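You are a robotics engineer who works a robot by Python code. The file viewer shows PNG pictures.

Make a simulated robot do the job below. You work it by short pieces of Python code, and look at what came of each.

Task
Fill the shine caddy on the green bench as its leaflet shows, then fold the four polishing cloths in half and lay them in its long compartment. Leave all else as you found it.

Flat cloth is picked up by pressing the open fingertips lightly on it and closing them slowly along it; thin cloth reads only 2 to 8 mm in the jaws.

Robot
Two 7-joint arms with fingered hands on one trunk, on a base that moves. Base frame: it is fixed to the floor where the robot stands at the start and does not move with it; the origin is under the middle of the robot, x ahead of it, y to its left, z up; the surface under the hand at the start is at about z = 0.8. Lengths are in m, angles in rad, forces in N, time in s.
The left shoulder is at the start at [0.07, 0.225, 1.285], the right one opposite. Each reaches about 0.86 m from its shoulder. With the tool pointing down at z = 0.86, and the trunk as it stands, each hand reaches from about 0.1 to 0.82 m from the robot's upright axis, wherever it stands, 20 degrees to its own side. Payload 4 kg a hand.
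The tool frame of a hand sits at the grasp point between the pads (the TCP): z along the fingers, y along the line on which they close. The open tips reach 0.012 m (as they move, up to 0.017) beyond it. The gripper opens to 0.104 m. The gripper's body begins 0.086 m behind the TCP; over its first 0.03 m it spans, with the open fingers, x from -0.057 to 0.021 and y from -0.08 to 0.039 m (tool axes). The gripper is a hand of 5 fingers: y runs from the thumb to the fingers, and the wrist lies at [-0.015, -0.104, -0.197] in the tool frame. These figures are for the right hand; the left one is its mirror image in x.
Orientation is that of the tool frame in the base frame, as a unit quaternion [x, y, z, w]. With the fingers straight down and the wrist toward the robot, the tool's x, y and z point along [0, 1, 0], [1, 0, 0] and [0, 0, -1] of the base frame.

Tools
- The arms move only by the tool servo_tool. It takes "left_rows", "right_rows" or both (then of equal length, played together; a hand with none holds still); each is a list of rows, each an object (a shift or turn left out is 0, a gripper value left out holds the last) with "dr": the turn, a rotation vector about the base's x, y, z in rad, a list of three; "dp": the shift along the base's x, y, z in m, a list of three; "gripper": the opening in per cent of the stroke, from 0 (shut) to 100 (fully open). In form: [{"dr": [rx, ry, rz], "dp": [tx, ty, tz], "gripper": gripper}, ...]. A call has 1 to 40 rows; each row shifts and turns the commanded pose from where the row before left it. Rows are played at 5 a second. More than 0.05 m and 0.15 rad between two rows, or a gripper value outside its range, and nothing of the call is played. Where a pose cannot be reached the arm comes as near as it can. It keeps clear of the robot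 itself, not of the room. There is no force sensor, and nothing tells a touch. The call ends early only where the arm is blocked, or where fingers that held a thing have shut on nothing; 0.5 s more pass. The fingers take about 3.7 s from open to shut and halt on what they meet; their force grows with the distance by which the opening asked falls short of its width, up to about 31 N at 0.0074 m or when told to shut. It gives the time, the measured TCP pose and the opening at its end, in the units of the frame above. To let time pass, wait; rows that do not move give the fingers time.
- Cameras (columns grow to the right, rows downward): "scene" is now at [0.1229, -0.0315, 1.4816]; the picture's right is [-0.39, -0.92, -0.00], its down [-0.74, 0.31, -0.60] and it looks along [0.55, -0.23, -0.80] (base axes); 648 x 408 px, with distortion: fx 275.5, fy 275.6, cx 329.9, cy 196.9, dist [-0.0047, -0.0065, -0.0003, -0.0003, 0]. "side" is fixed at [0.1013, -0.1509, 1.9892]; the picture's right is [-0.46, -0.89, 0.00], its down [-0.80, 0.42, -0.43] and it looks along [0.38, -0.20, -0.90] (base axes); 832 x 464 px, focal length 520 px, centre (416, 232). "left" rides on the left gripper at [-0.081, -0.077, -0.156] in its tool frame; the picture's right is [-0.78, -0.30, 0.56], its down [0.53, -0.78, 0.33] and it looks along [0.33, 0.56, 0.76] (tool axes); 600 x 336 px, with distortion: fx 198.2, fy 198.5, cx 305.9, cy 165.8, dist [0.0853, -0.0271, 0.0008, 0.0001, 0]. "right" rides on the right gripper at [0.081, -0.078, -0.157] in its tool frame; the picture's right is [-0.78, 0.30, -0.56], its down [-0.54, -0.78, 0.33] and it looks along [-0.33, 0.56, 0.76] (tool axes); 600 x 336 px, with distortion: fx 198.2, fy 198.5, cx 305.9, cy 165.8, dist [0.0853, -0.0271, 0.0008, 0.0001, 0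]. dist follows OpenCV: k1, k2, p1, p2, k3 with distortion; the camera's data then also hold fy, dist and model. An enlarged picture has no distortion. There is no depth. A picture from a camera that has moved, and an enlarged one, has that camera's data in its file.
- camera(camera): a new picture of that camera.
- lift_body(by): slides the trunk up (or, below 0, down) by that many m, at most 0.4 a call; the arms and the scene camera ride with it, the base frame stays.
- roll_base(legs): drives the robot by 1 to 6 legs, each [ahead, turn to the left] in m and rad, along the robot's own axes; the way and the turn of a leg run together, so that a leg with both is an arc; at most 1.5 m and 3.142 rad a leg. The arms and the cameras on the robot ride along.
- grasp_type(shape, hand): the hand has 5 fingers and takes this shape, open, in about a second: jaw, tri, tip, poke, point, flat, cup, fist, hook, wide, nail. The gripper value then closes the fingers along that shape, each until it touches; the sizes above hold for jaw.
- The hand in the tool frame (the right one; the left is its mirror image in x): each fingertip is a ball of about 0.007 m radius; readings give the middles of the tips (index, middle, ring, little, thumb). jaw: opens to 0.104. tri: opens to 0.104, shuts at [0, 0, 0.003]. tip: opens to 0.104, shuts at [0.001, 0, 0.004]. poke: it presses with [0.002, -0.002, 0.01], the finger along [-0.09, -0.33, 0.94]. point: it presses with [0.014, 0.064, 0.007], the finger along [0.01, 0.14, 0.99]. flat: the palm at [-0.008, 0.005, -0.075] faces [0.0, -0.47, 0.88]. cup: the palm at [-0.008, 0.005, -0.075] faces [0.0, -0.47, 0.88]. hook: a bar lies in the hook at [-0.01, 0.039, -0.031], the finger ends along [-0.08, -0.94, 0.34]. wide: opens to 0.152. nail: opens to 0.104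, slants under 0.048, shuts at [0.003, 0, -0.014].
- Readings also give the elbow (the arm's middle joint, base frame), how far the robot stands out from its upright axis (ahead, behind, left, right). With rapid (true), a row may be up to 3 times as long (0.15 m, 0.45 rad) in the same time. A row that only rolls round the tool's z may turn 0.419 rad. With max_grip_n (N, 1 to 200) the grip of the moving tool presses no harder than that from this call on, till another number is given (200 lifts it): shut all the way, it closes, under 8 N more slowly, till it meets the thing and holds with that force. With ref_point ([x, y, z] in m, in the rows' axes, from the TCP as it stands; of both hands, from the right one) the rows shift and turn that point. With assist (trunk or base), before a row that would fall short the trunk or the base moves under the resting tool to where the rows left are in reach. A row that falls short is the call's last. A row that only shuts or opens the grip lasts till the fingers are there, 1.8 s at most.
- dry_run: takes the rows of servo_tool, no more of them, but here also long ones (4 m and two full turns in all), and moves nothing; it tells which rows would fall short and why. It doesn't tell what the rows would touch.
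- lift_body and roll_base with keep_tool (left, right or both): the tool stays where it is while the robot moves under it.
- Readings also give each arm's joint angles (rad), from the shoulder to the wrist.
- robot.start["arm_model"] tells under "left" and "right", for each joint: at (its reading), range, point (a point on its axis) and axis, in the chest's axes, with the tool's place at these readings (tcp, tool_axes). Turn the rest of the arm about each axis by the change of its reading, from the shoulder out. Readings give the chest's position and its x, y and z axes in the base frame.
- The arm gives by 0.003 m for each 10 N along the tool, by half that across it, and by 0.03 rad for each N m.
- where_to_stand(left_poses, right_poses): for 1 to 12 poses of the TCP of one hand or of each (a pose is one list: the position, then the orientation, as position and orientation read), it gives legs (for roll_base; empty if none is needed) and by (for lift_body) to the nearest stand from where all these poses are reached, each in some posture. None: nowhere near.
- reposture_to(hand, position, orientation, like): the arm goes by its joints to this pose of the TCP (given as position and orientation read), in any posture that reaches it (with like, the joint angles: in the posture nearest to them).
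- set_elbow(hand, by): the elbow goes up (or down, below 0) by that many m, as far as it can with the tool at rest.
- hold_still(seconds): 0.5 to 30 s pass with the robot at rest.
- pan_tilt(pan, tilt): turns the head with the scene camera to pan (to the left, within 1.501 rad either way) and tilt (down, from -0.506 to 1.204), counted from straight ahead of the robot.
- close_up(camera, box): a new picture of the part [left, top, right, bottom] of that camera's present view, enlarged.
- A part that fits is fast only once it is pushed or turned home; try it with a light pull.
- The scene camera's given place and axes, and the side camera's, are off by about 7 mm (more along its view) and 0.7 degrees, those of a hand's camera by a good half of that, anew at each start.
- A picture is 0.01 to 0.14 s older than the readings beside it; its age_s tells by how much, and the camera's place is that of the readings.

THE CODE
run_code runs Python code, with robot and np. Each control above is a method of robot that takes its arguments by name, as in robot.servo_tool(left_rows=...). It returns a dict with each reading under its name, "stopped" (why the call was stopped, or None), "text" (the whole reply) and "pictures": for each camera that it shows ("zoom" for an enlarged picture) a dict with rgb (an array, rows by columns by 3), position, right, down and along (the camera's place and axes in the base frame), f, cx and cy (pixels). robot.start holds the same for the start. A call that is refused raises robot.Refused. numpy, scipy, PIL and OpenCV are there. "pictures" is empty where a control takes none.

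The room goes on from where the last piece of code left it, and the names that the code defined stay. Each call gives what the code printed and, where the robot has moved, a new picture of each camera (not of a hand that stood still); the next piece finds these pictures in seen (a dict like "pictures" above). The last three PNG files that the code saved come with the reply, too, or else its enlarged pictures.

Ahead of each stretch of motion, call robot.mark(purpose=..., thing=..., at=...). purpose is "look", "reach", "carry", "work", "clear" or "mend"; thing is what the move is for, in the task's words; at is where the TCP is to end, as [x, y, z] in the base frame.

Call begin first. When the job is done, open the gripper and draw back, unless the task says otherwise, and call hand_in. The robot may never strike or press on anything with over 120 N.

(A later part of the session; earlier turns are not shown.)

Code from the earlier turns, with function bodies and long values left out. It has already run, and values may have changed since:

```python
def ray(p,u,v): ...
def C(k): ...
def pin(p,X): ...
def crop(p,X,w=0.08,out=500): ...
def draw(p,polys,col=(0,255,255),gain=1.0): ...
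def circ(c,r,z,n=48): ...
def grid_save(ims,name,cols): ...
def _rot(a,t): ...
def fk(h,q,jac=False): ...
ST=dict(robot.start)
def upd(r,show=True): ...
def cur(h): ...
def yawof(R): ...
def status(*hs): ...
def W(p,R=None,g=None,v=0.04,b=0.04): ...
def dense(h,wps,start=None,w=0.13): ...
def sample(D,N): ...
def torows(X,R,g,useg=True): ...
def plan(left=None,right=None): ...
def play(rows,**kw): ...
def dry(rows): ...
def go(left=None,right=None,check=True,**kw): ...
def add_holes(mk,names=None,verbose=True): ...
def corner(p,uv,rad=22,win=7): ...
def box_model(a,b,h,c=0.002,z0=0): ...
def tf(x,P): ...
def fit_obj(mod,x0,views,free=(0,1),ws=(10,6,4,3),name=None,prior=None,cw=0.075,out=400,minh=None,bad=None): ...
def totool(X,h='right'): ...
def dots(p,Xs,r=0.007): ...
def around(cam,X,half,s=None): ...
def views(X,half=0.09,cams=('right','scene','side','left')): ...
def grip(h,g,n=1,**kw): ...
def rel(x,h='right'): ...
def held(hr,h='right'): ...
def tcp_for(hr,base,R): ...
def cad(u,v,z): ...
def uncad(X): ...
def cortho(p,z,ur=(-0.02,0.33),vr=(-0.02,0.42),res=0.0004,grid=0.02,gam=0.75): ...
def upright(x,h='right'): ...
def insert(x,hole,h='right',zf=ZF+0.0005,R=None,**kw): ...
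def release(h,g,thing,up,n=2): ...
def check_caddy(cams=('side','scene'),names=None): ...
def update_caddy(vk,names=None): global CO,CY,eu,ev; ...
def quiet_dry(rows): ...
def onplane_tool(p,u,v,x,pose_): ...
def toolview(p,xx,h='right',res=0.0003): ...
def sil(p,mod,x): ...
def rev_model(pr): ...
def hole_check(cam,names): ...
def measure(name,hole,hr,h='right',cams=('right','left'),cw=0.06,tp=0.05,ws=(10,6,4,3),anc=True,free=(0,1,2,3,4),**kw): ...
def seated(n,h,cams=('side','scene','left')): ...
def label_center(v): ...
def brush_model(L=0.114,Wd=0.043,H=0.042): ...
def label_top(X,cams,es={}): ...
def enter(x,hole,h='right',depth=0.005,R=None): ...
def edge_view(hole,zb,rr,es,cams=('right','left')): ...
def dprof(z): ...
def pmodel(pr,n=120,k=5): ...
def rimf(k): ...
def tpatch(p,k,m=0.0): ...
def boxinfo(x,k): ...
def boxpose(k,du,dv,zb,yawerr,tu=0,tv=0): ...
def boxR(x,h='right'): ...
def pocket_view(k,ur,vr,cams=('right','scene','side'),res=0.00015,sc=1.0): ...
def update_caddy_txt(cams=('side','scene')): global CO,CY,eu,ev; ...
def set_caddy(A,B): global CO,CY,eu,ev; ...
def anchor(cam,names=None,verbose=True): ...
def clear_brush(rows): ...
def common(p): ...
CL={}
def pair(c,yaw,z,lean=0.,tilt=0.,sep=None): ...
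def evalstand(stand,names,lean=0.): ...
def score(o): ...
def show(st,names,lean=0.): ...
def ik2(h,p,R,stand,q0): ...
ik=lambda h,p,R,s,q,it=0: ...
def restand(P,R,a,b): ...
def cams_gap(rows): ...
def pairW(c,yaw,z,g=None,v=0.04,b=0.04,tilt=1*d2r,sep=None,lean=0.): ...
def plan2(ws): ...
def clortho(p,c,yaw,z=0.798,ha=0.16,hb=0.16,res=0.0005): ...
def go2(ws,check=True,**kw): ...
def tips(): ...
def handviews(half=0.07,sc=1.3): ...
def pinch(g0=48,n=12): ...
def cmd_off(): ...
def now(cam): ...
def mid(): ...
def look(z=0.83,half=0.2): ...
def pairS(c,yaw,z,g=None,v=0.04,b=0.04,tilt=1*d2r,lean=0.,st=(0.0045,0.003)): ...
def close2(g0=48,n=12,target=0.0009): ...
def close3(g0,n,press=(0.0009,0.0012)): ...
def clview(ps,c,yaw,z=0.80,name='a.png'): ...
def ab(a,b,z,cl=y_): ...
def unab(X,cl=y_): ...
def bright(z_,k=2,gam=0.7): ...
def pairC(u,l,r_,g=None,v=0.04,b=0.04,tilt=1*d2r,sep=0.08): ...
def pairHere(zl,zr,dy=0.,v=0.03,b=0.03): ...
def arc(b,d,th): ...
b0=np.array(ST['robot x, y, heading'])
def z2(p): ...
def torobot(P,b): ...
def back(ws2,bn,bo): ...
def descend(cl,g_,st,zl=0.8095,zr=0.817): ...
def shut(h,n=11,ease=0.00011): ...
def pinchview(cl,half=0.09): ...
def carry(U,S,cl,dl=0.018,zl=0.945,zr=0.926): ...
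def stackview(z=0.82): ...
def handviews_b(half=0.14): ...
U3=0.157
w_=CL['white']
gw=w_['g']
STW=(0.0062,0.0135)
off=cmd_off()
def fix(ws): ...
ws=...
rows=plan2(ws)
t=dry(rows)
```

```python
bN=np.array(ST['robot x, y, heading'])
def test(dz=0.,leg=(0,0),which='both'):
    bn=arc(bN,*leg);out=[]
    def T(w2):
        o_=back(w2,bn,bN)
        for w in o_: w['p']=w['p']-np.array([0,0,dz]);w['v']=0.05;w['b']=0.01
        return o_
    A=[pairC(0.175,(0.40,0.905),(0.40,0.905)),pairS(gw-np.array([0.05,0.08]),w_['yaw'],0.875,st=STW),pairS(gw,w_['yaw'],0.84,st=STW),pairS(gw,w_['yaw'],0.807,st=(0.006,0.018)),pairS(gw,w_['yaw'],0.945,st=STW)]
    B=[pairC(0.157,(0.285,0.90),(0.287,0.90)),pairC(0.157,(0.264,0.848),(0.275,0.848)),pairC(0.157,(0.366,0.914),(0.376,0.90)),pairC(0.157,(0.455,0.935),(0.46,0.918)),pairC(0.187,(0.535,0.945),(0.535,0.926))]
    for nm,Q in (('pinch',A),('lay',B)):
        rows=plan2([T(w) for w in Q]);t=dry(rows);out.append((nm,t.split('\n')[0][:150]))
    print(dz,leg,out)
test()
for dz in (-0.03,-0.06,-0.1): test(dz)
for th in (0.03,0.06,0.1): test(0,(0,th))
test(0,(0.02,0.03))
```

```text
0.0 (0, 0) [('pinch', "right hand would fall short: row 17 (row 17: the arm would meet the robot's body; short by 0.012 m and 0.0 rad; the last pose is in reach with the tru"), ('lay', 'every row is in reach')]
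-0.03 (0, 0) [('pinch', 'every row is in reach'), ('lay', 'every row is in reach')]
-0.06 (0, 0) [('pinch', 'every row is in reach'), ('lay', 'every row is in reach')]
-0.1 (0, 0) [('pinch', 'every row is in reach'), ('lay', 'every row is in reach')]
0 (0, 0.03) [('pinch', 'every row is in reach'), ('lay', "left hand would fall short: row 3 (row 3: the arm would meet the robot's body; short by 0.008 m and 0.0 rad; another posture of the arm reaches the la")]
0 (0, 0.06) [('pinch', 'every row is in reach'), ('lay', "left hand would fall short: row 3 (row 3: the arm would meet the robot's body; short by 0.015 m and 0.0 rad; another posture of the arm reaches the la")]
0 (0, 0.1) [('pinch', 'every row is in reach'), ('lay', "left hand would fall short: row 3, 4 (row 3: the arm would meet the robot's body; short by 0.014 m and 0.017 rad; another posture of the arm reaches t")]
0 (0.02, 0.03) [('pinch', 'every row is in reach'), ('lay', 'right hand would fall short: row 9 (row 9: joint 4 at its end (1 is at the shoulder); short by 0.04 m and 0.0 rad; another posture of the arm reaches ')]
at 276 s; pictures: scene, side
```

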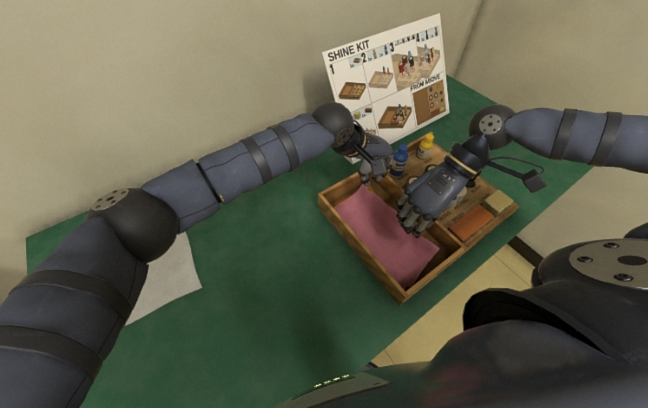

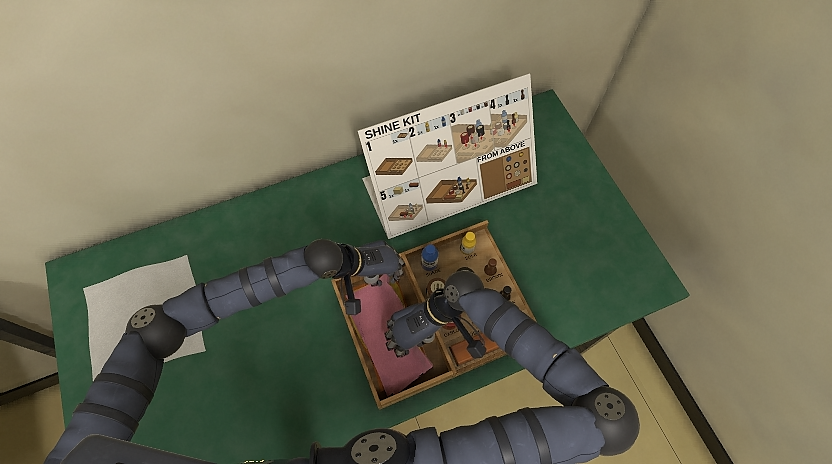

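```python
def col_z(p,uv,b,r=0.0):
    o_,d=ray(p,*uv);c=b[:2]-0.09*np.array([np.cos(b[2]),np.sin(b[2])]);s=((c-o_[:2])@d[:2])/(d[:2]@d[:2]);return o_+s*d
pr=now('right');print(col_z(pr,(165,1),bN))
q=C('rbody');print(q['position'],col_z(q,(60,1),b0),col_z(q,(150,1),b0))
print(ST['trunk travel left (down, up)'])
ps=now('scene');print(ps['position'])
test(-0.04)
```

```text
[0.0046 0.1387 0.6709]
[ 0.2072 -0.5233  1.1545] [-0.2777 -0.2252  0.6666] [-0.2814 -0.1399  0.6414]
[-0.693, 0.247]
[0.2275 0.0713 1.3879]
-0.04 (0, 0) [('pinch', 'every row is in reach'), ('lay', 'every row is in reach')]
at 276 s; pictures: scene, side
```

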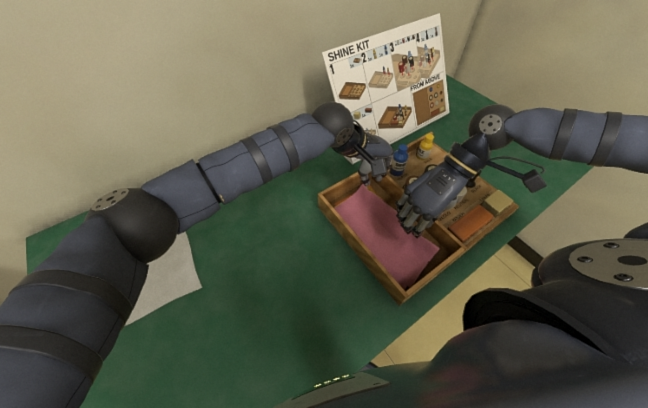

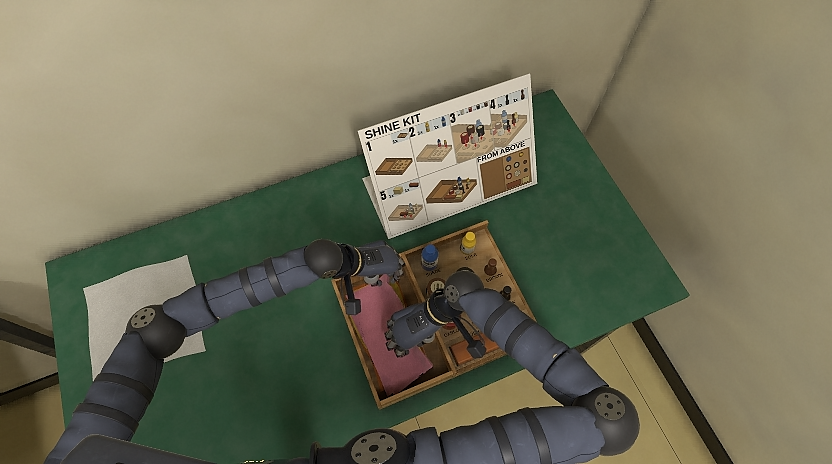

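```python
off=cmd_off()
ws=fix([pairC(0.175,(0.40,0.905),(0.40,0.905),g=26,v=0.04),pairS(gw-np.array([0.04,0.07]),w_['yaw'],0.893,g=48,v=0.05,st=STW),pairS(gw,w_['yaw'],0.88,g=48,v=0.035,b=0.02,st=STW)])
rows=plan2(ws);t=dry(rows);print(len(rows['left_rows']),t[:200])
if t.startswith('every row'):
    robot.mark(purpose='reach',thing='white polishing cloth',at=list(np.round(pairS(gw,w_['yaw'],0.812,st=STW)[0]['p'],3)))
    r=play(rows)
    if not r['stopped']:
        r=upd(robot.lift_body(by=-0.04));status()
        if not r['stopped'] and 0.83<cur('left')[0][2]<0.85:
            r=go2(descend(w_,gw,STW)[1:])
    tips();print(cmd_off());status();print(unab(cur('left')[0],w_),unab(cur('right')[0],w_))
    pinchview(w_)
```

```text
18 every row is in reach
left fingertips at the last pose, as now bent (base frame): [[0.769, 0.234, 0.876], [0.786, 0.232, 0.876], [0.803, 0.23, 0.879], [0.817, 0.226, 0.892], [0.779, 0.264, 0.877]]
rig
left [0.7765 0.2489 0.8406] yaw -97.5 z [-0.0052 -0.0177 -0.9998] w 0.049 q [1.161, 0.838, -1.225, 1.093, 1.962, -1.265, -1.325] elb [0.527, 0.487, 1.071]
right [0.6185 0.2889 0.8406] yaw 83.1 z [ 0.0011  0.018  -0.9998] w 0.0494 q [1.227, -0.323, -1.499, 0.963, 1.545, -0.948, -0.576] elb [0.436, -0.069, 1.056]
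t 280.7 base [0.1213, 0.1283, -0.292] chest [0.1207, 0.1305, 1.1579]
left [0.7758 0.2481 0.8123] w 0.0497 tip bottoms [0.8012 0.8026 0.8057 0.8174 0.8018] y [ 0.032   0.0325  0.0333  0.0348 -0.033 ]
right [0.6191 0.288  0.8166] w 0.0494 tip bottoms [0.8054 0.8061 0.8099 0.822  0.806 ] y [ 0.0312  0.0319  0.0319  0.0348 -0.0334]
chest [0.1203, 0.1303, 1.158] t 282.2
{'left': array([ 0.0002,  0.0003, -0.0031]), 'right': array([ 0.0008, -0.0002,  0.0001])}
left [0.7758 0.2481 0.8123] yaw -96.9 z [ 0.0048 -0.0203 -0.9998] w 0.0497 q [1.108, 0.82, -1.216, 1.066, 1.951, -1.22, -1.361] elb [0.525, 0.483, 1.058]
right [0.6191 0.288  0.8166] yaw 82.8 z [ 0.003   0.0158 -0.9999] w 0.0494 q [1.182, -0.333, -1.515, 0.923, 1.525, -0.922, -0.609] elb [0.431, -0.065, 1.043]
t 282.2 base [0.1213, 0.1283, -0.292] chest [0.1203, 0.1303, 1.158]
[ 0.0838 -0.008   0.8123] [-0.0766  0.0121  0.8166]
at 282 s; pictures: scene, right, left, side, a.png, b.png, c.png
```

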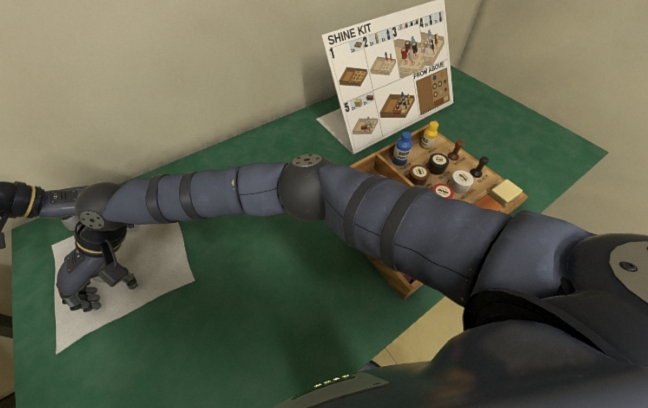

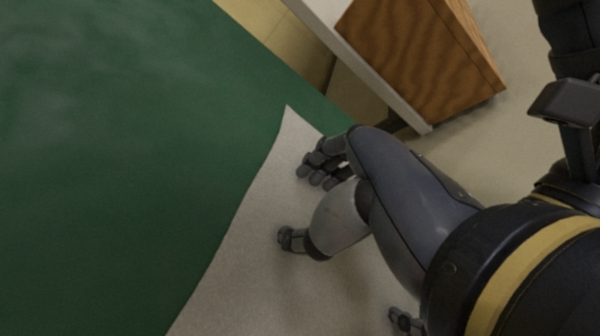

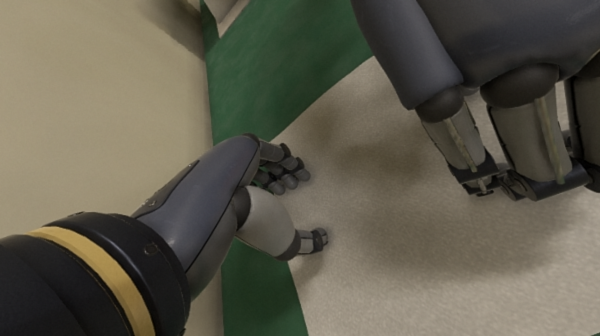

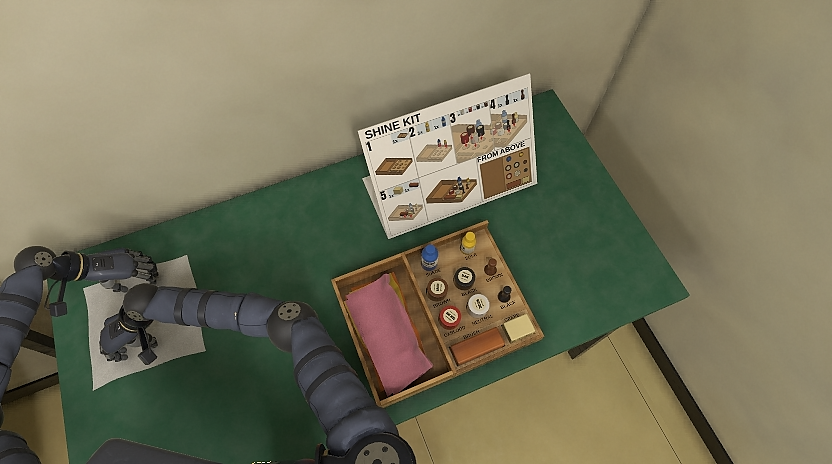

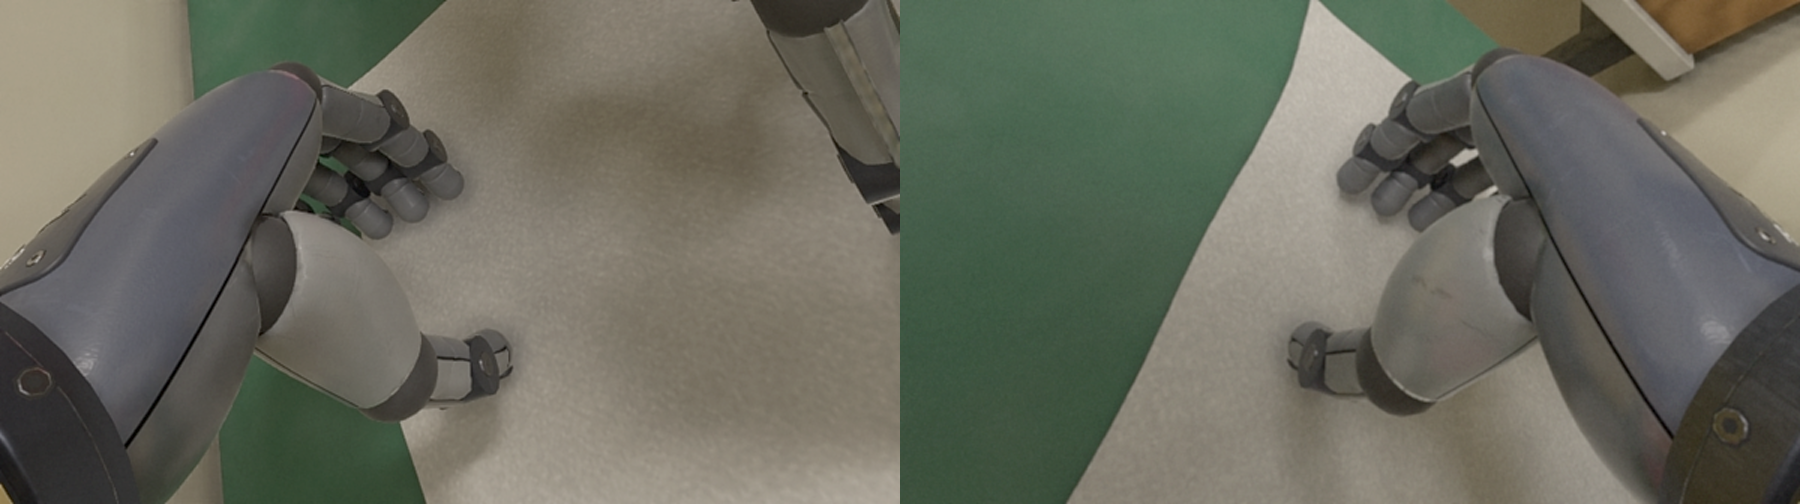

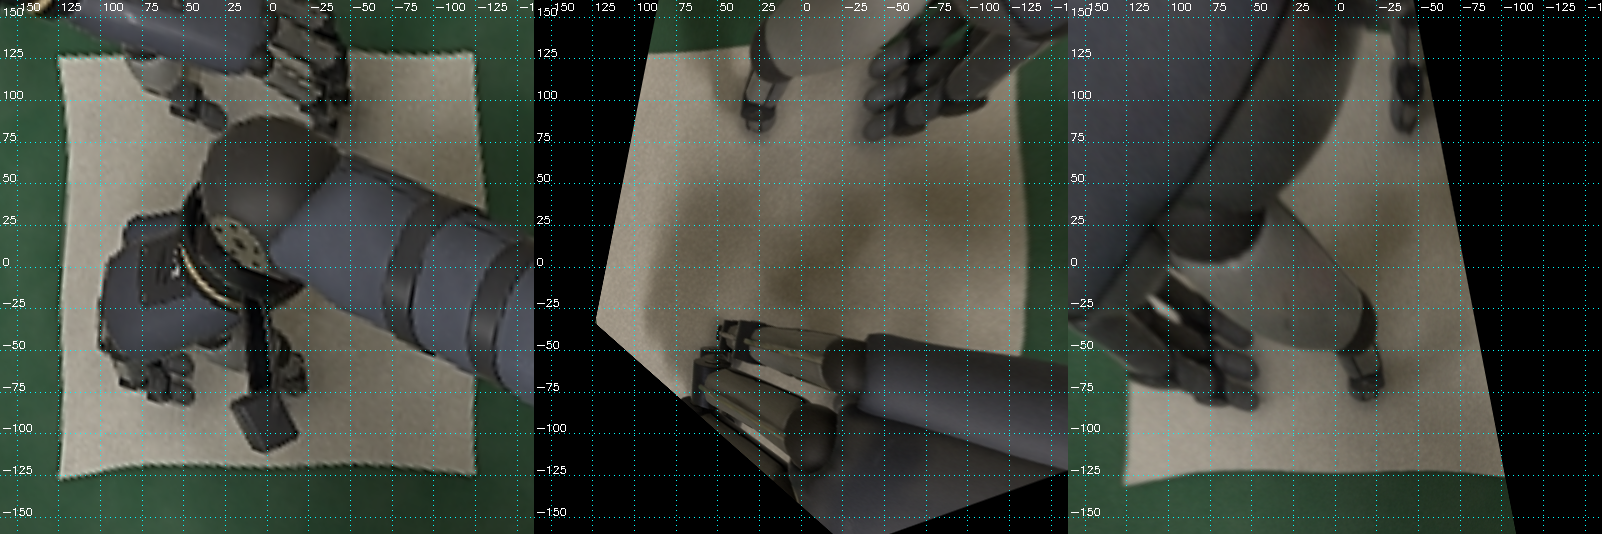

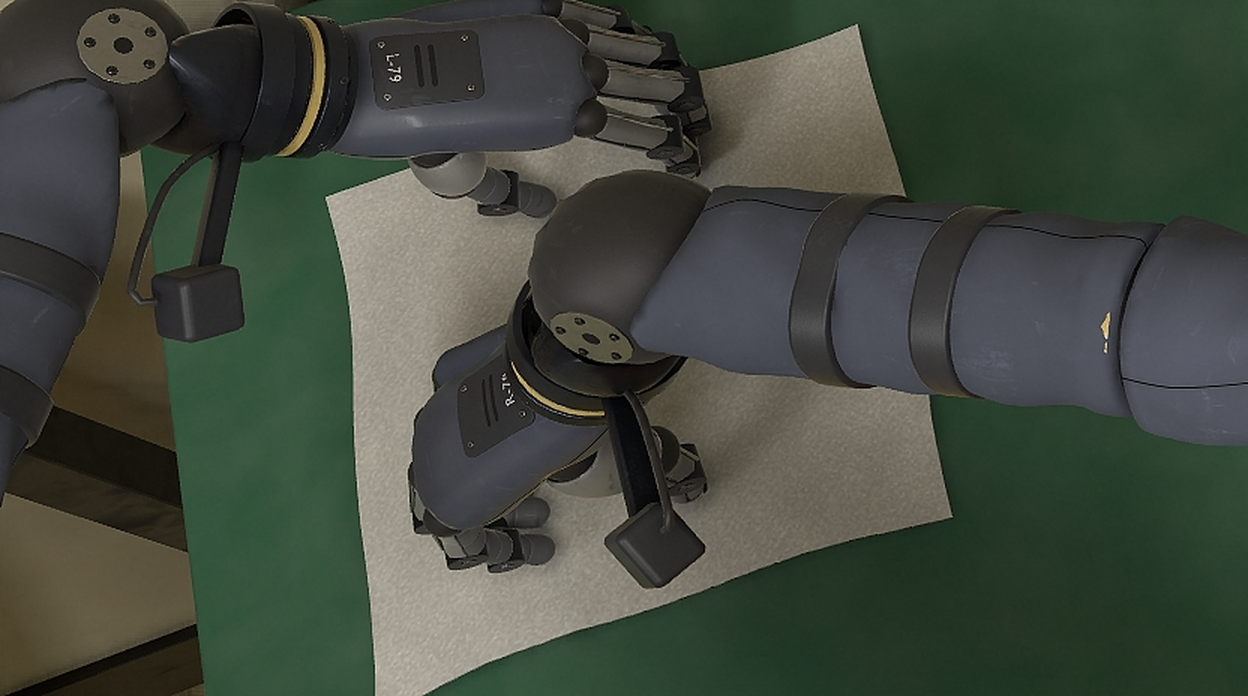

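```python
robot.mark(purpose='work',thing='white polishing cloth',at=list(np.round(cur('left')[0],3)))
r=shut('left');tips();print(cmd_off());pinchview(w_,0.06)
```

```text
left [0.7754 0.2492 0.8111] w 0.0 tip bottoms [0.8014 0.8025 0.8033 0.8161 0.8017] y [-0.001  -0.0043  0.0005  0.0005 -0.0136]
right [0.6195 0.2882 0.8165] w 0.0494 tip bottoms [0.8053 0.806  0.8098 0.8219 0.8059] y [ 0.0312  0.0319  0.0319  0.0348 -0.0334]
chest [0.1208, 0.1306, 1.1578] t 286.5
{'left': array([ 0.0004, -0.0009, -0.0012]), 'right': array([ 0.0004, -0.0004,  0.0002])}
at 287 s; pictures: scene, left, side, a.png, b.png, c.png
```

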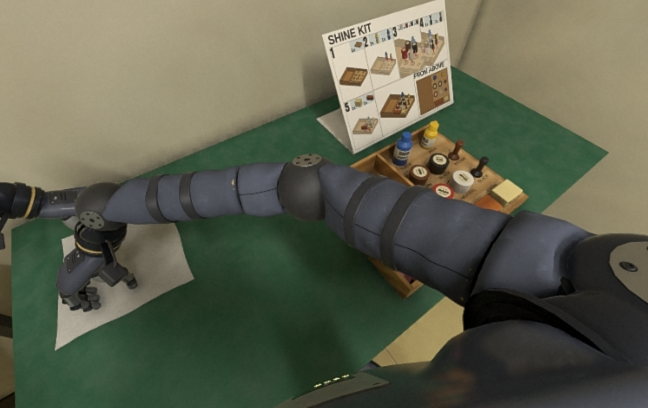

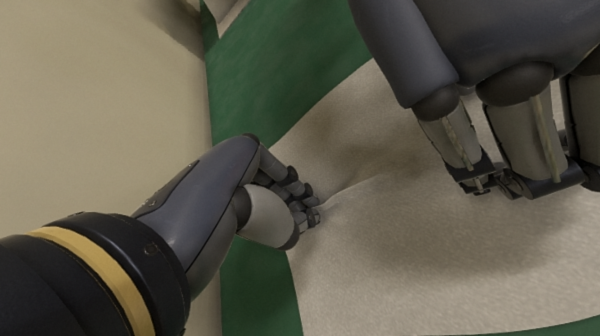

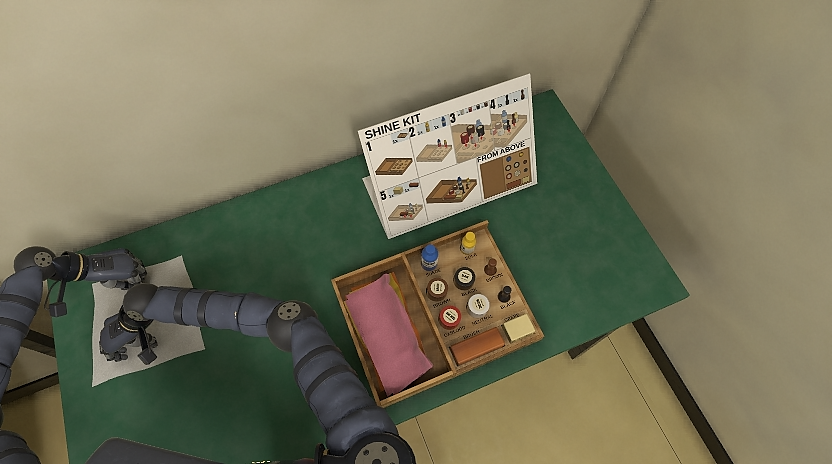

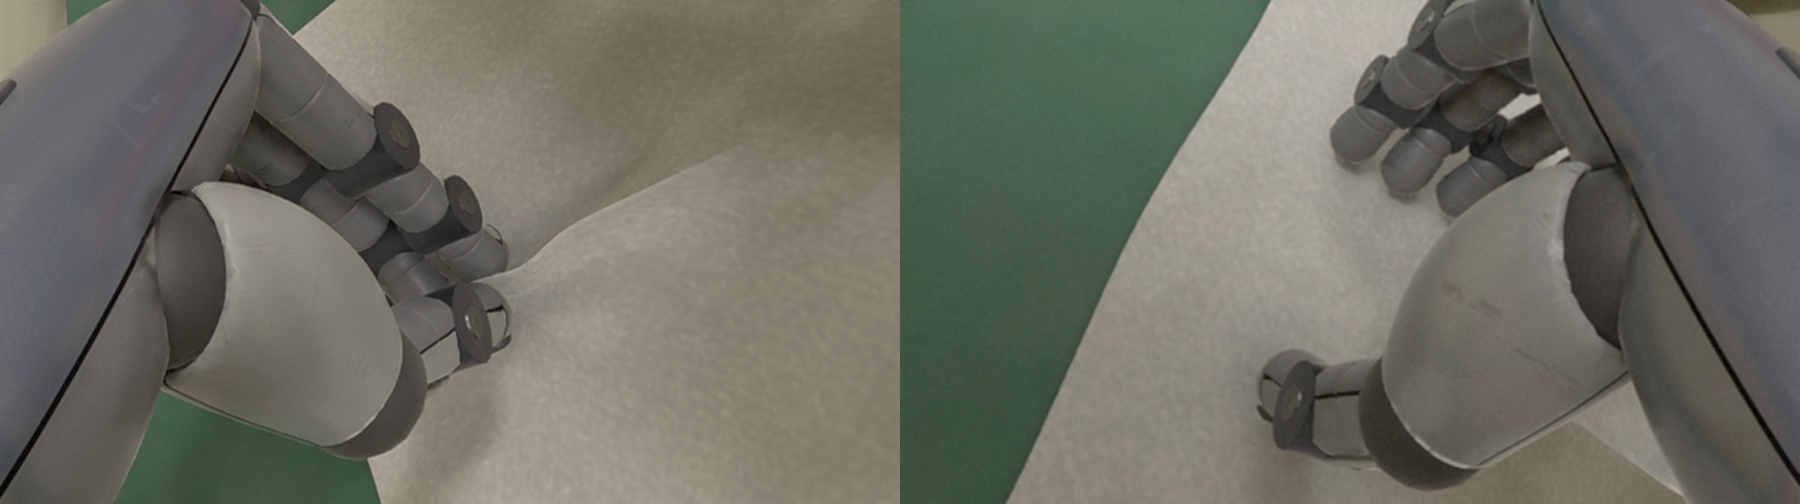

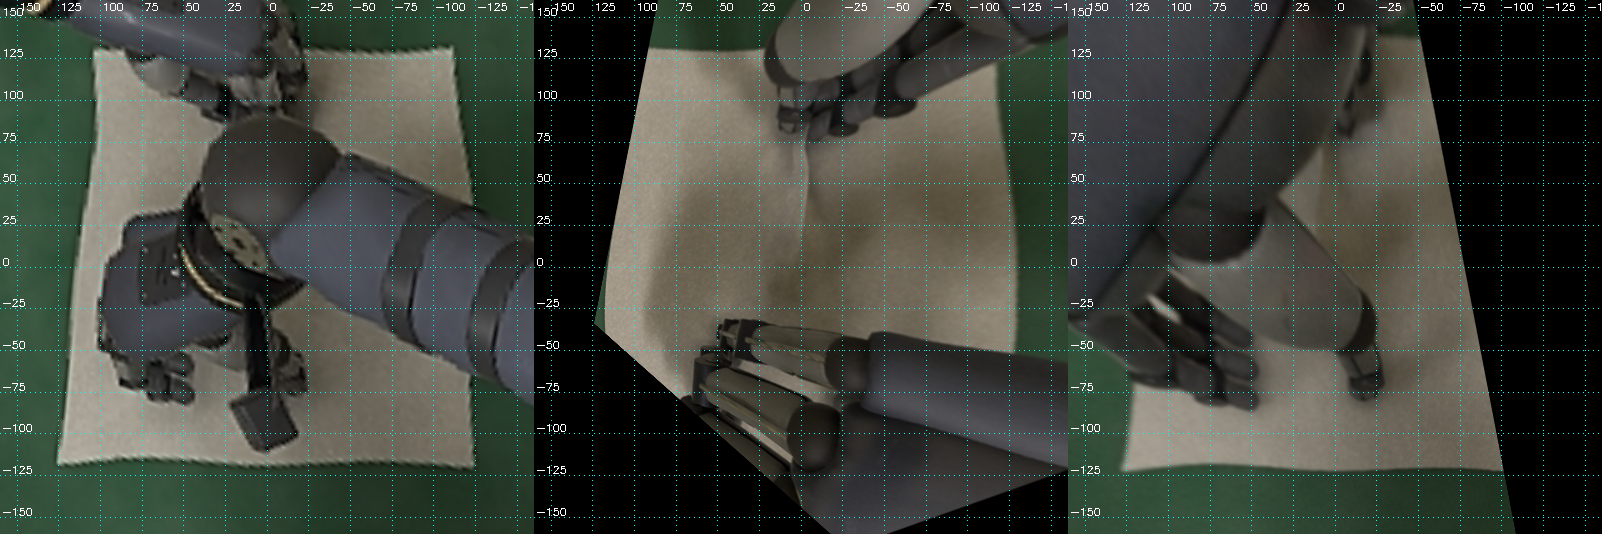

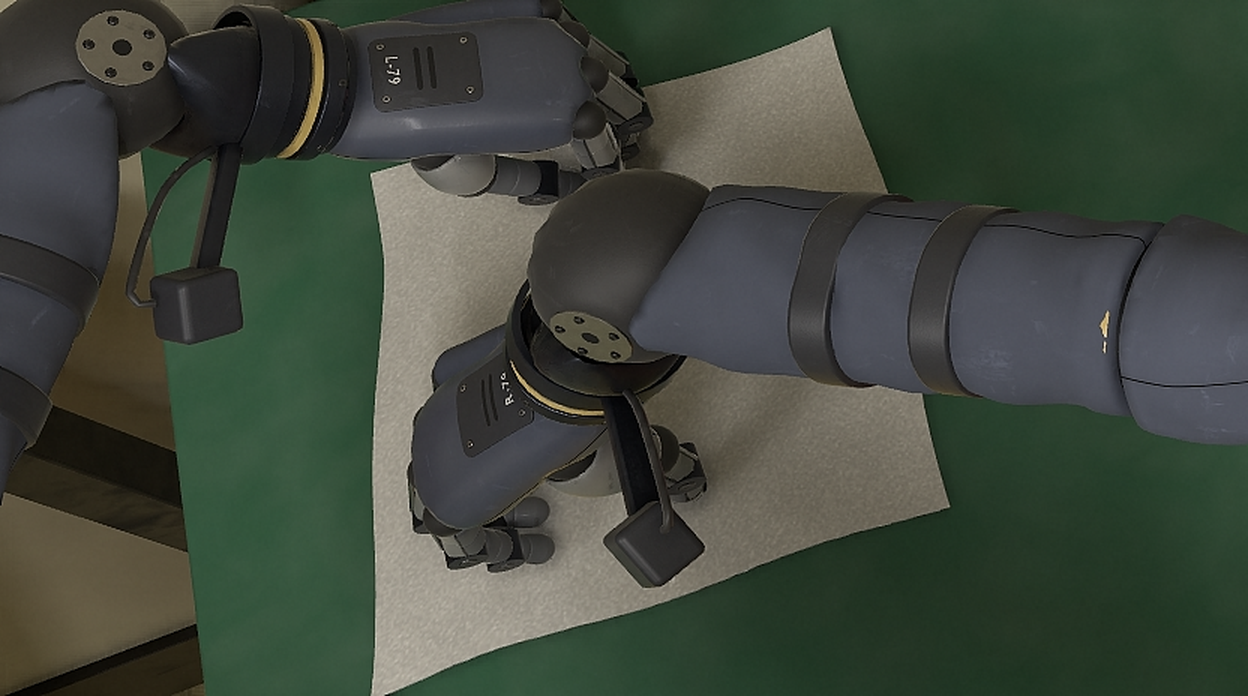

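```python
ew=np.r_[np.cos(w_['yaw']),np.sin(w_['yaw']),0]
p,R=cur('right');off=cmd_off()['right'];tgt=ab(-0.072,0.0125,0.8095,w_);d=tgt-(p+off);print(d)
L=[{'dp':list(np.array([0,0,k])-ew*k*0.1)} for k in (0.007,0.012,0.015,0.011,0,0,0)]
Rr=[{'dp':[d[0]*k,d[1]*k,d[2]*z_]} for k,z_ in ((0.2,0),(0.3,0),(0.3,0),(0.2,0.1),(0,0.4),(0,0.3),(0,0.2))]
rows={'left_rows':L,'right_rows':Rr};t=dry(rows);print(t[:100])
if t.startswith('every'):
    r=play(rows);tips();print(cmd_off())
pinchview(w_,0.09)
```

```text
[ 0.0039  0.0001 -0.0072]
every row is in reach
left fingertips at the last pose, as now bent (base frame): [[0.766, 0.251, 0.
left [0.771  0.2491 0.8553] w 0.0 tip bottoms [0.8455 0.845  0.8475 0.8603 0.8461] y [ 0.0005 -0.0031  0.0005  0.0005 -0.0121]
right [0.6236 0.288  0.8129] w 0.0499 tip bottoms [0.8026 0.8022 0.8061 0.8181 0.8015] y [ 0.0315  0.0319  0.0319  0.0348 -0.0321]
chest [0.1203, 0.1303, 1.1577] t 288.9
{'left': array([ 0.0004, -0.0002, -0.0003]), 'right': array([ 0.0001, -0.0003, -0.0033])}
at 289 s; pictures: scene, right, left, side, a.png, b.png, c.png
```

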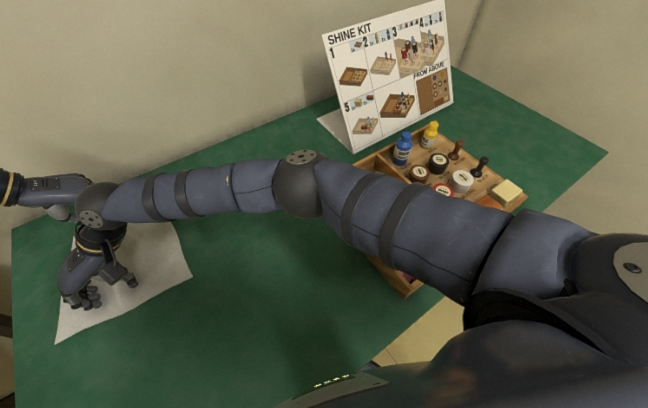

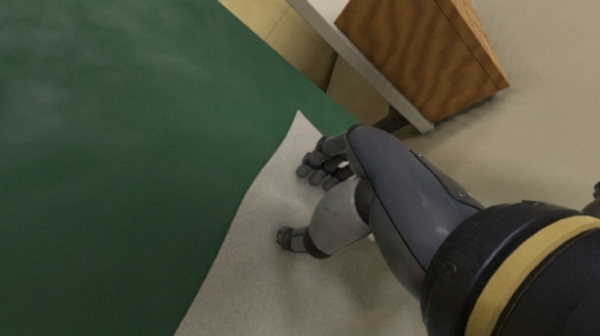

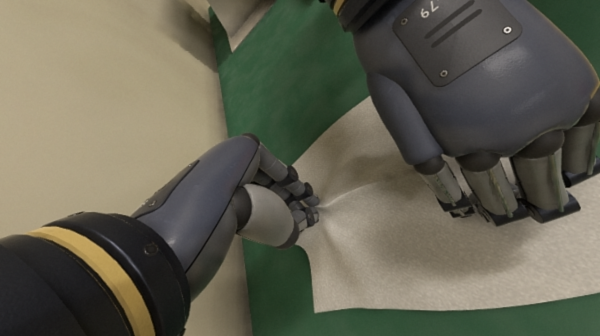

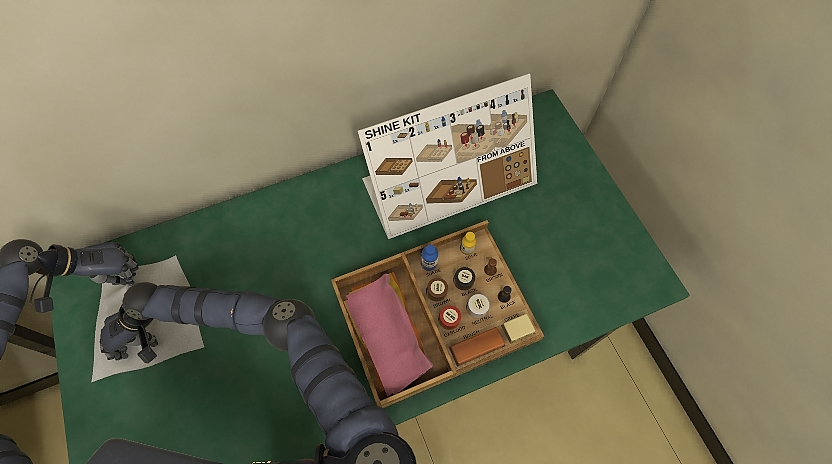

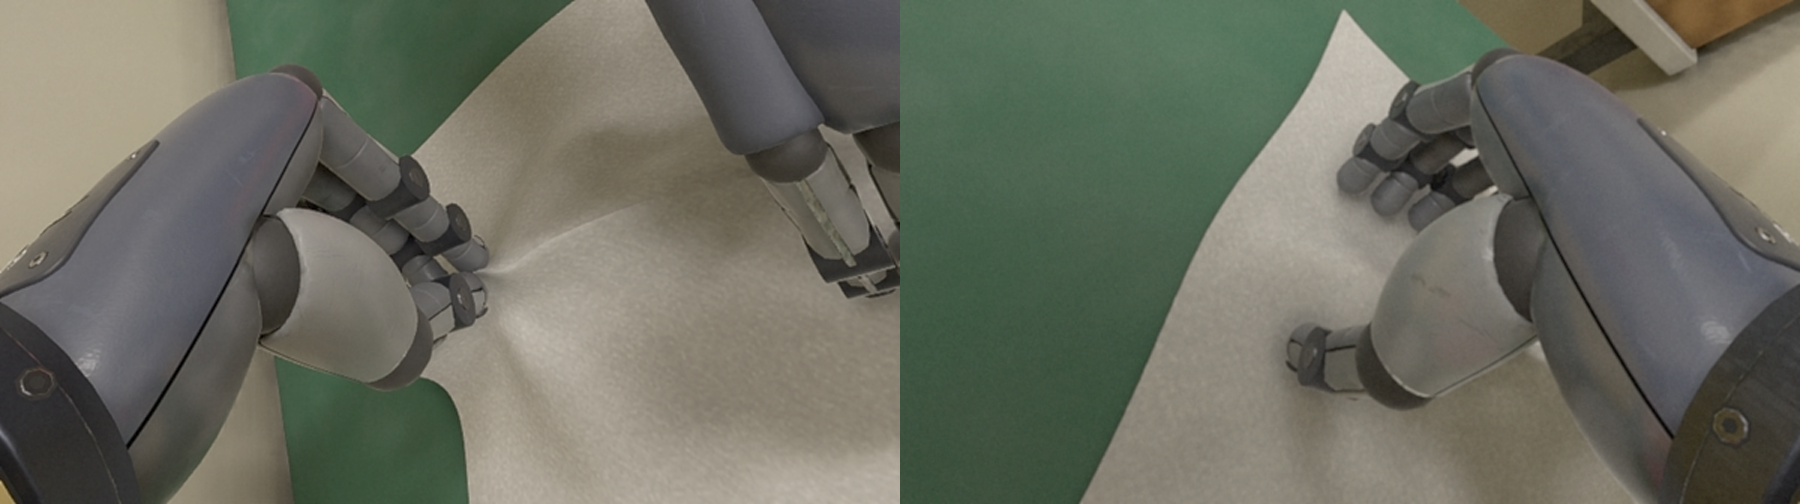

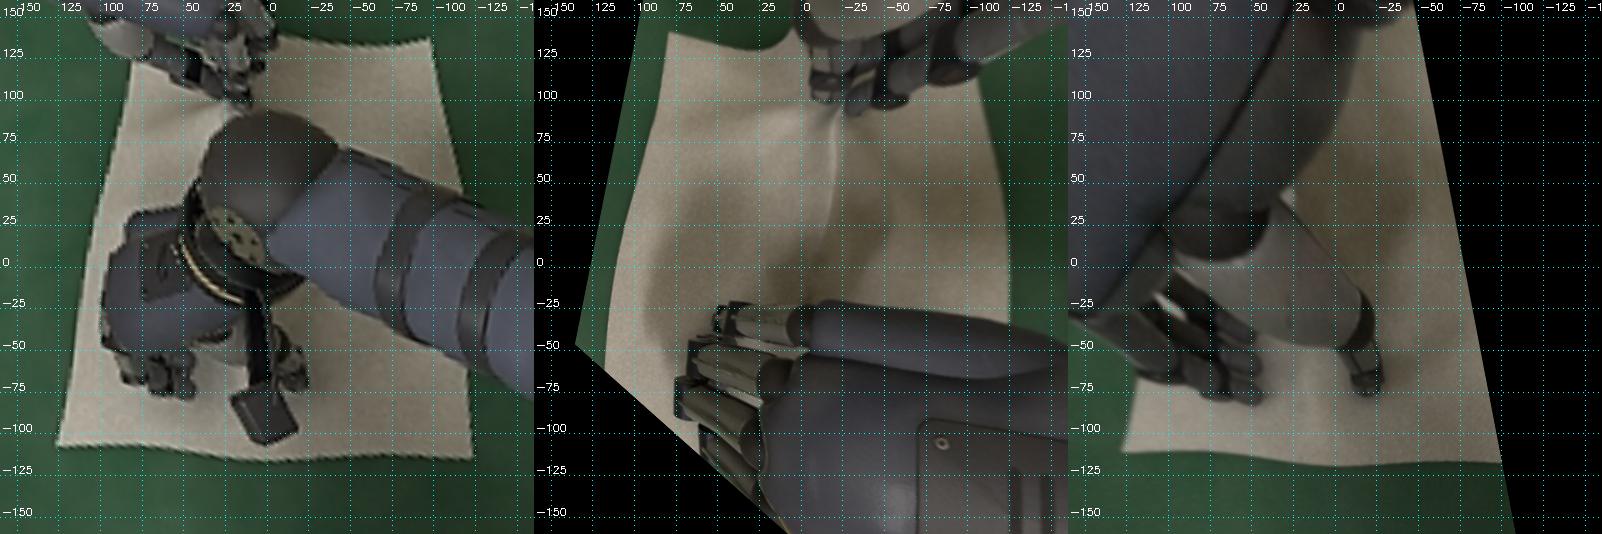

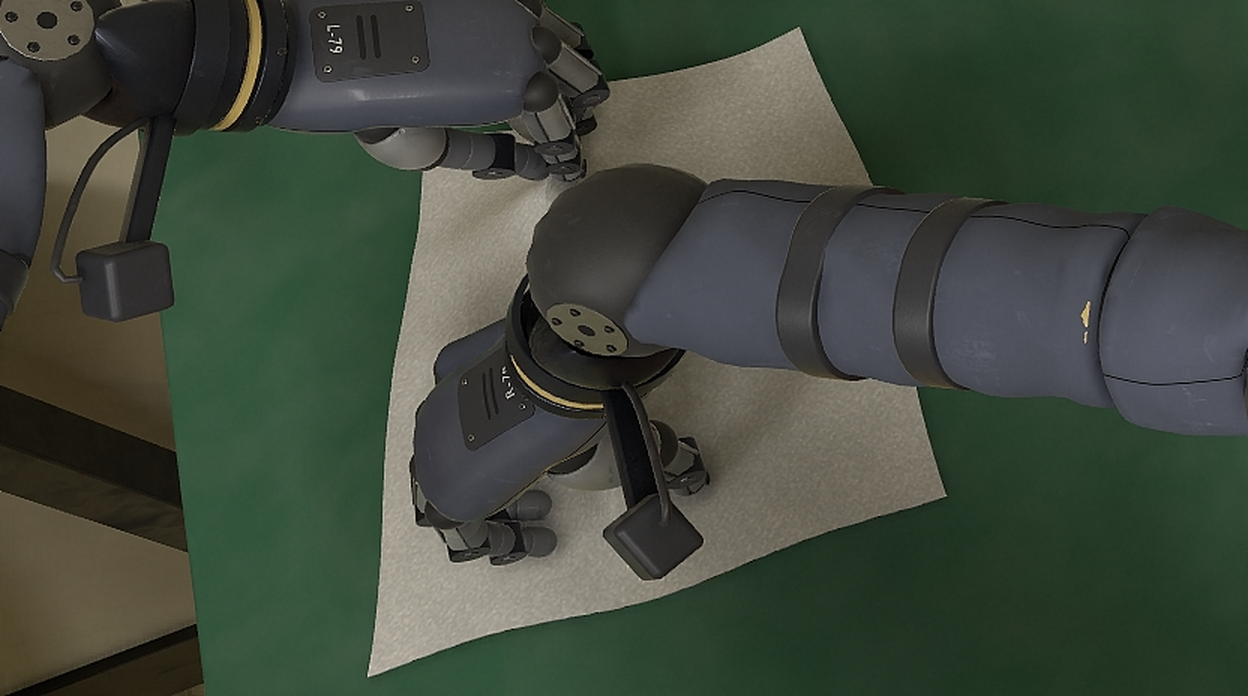

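```python
r=shut('right');tips();print(cmd_off());pinchview(w_,0.07)
```

```text
left [0.7714 0.249  0.8552] w 0.0 tip bottoms [0.8454 0.8449 0.8474 0.8602 0.846 ] y [ 0.0005 -0.0031  0.0005  0.0005 -0.0121]
right [0.624  0.288  0.8121] w 0.0007 tip bottoms [0.8025 0.8016 0.8037 0.8175 0.8047] y [-0.0003  0.0034  0.0006  0.0029 -0.0093]
chest [0.1205, 0.1305, 1.1577] t 293.6
{'left': array([-0.    , -0.0001, -0.0002]), 'right': array([-0.0003, -0.0006, -0.0016])}
at 294 s; pictures: scene, right, side, a.png, b.png, c.png
```

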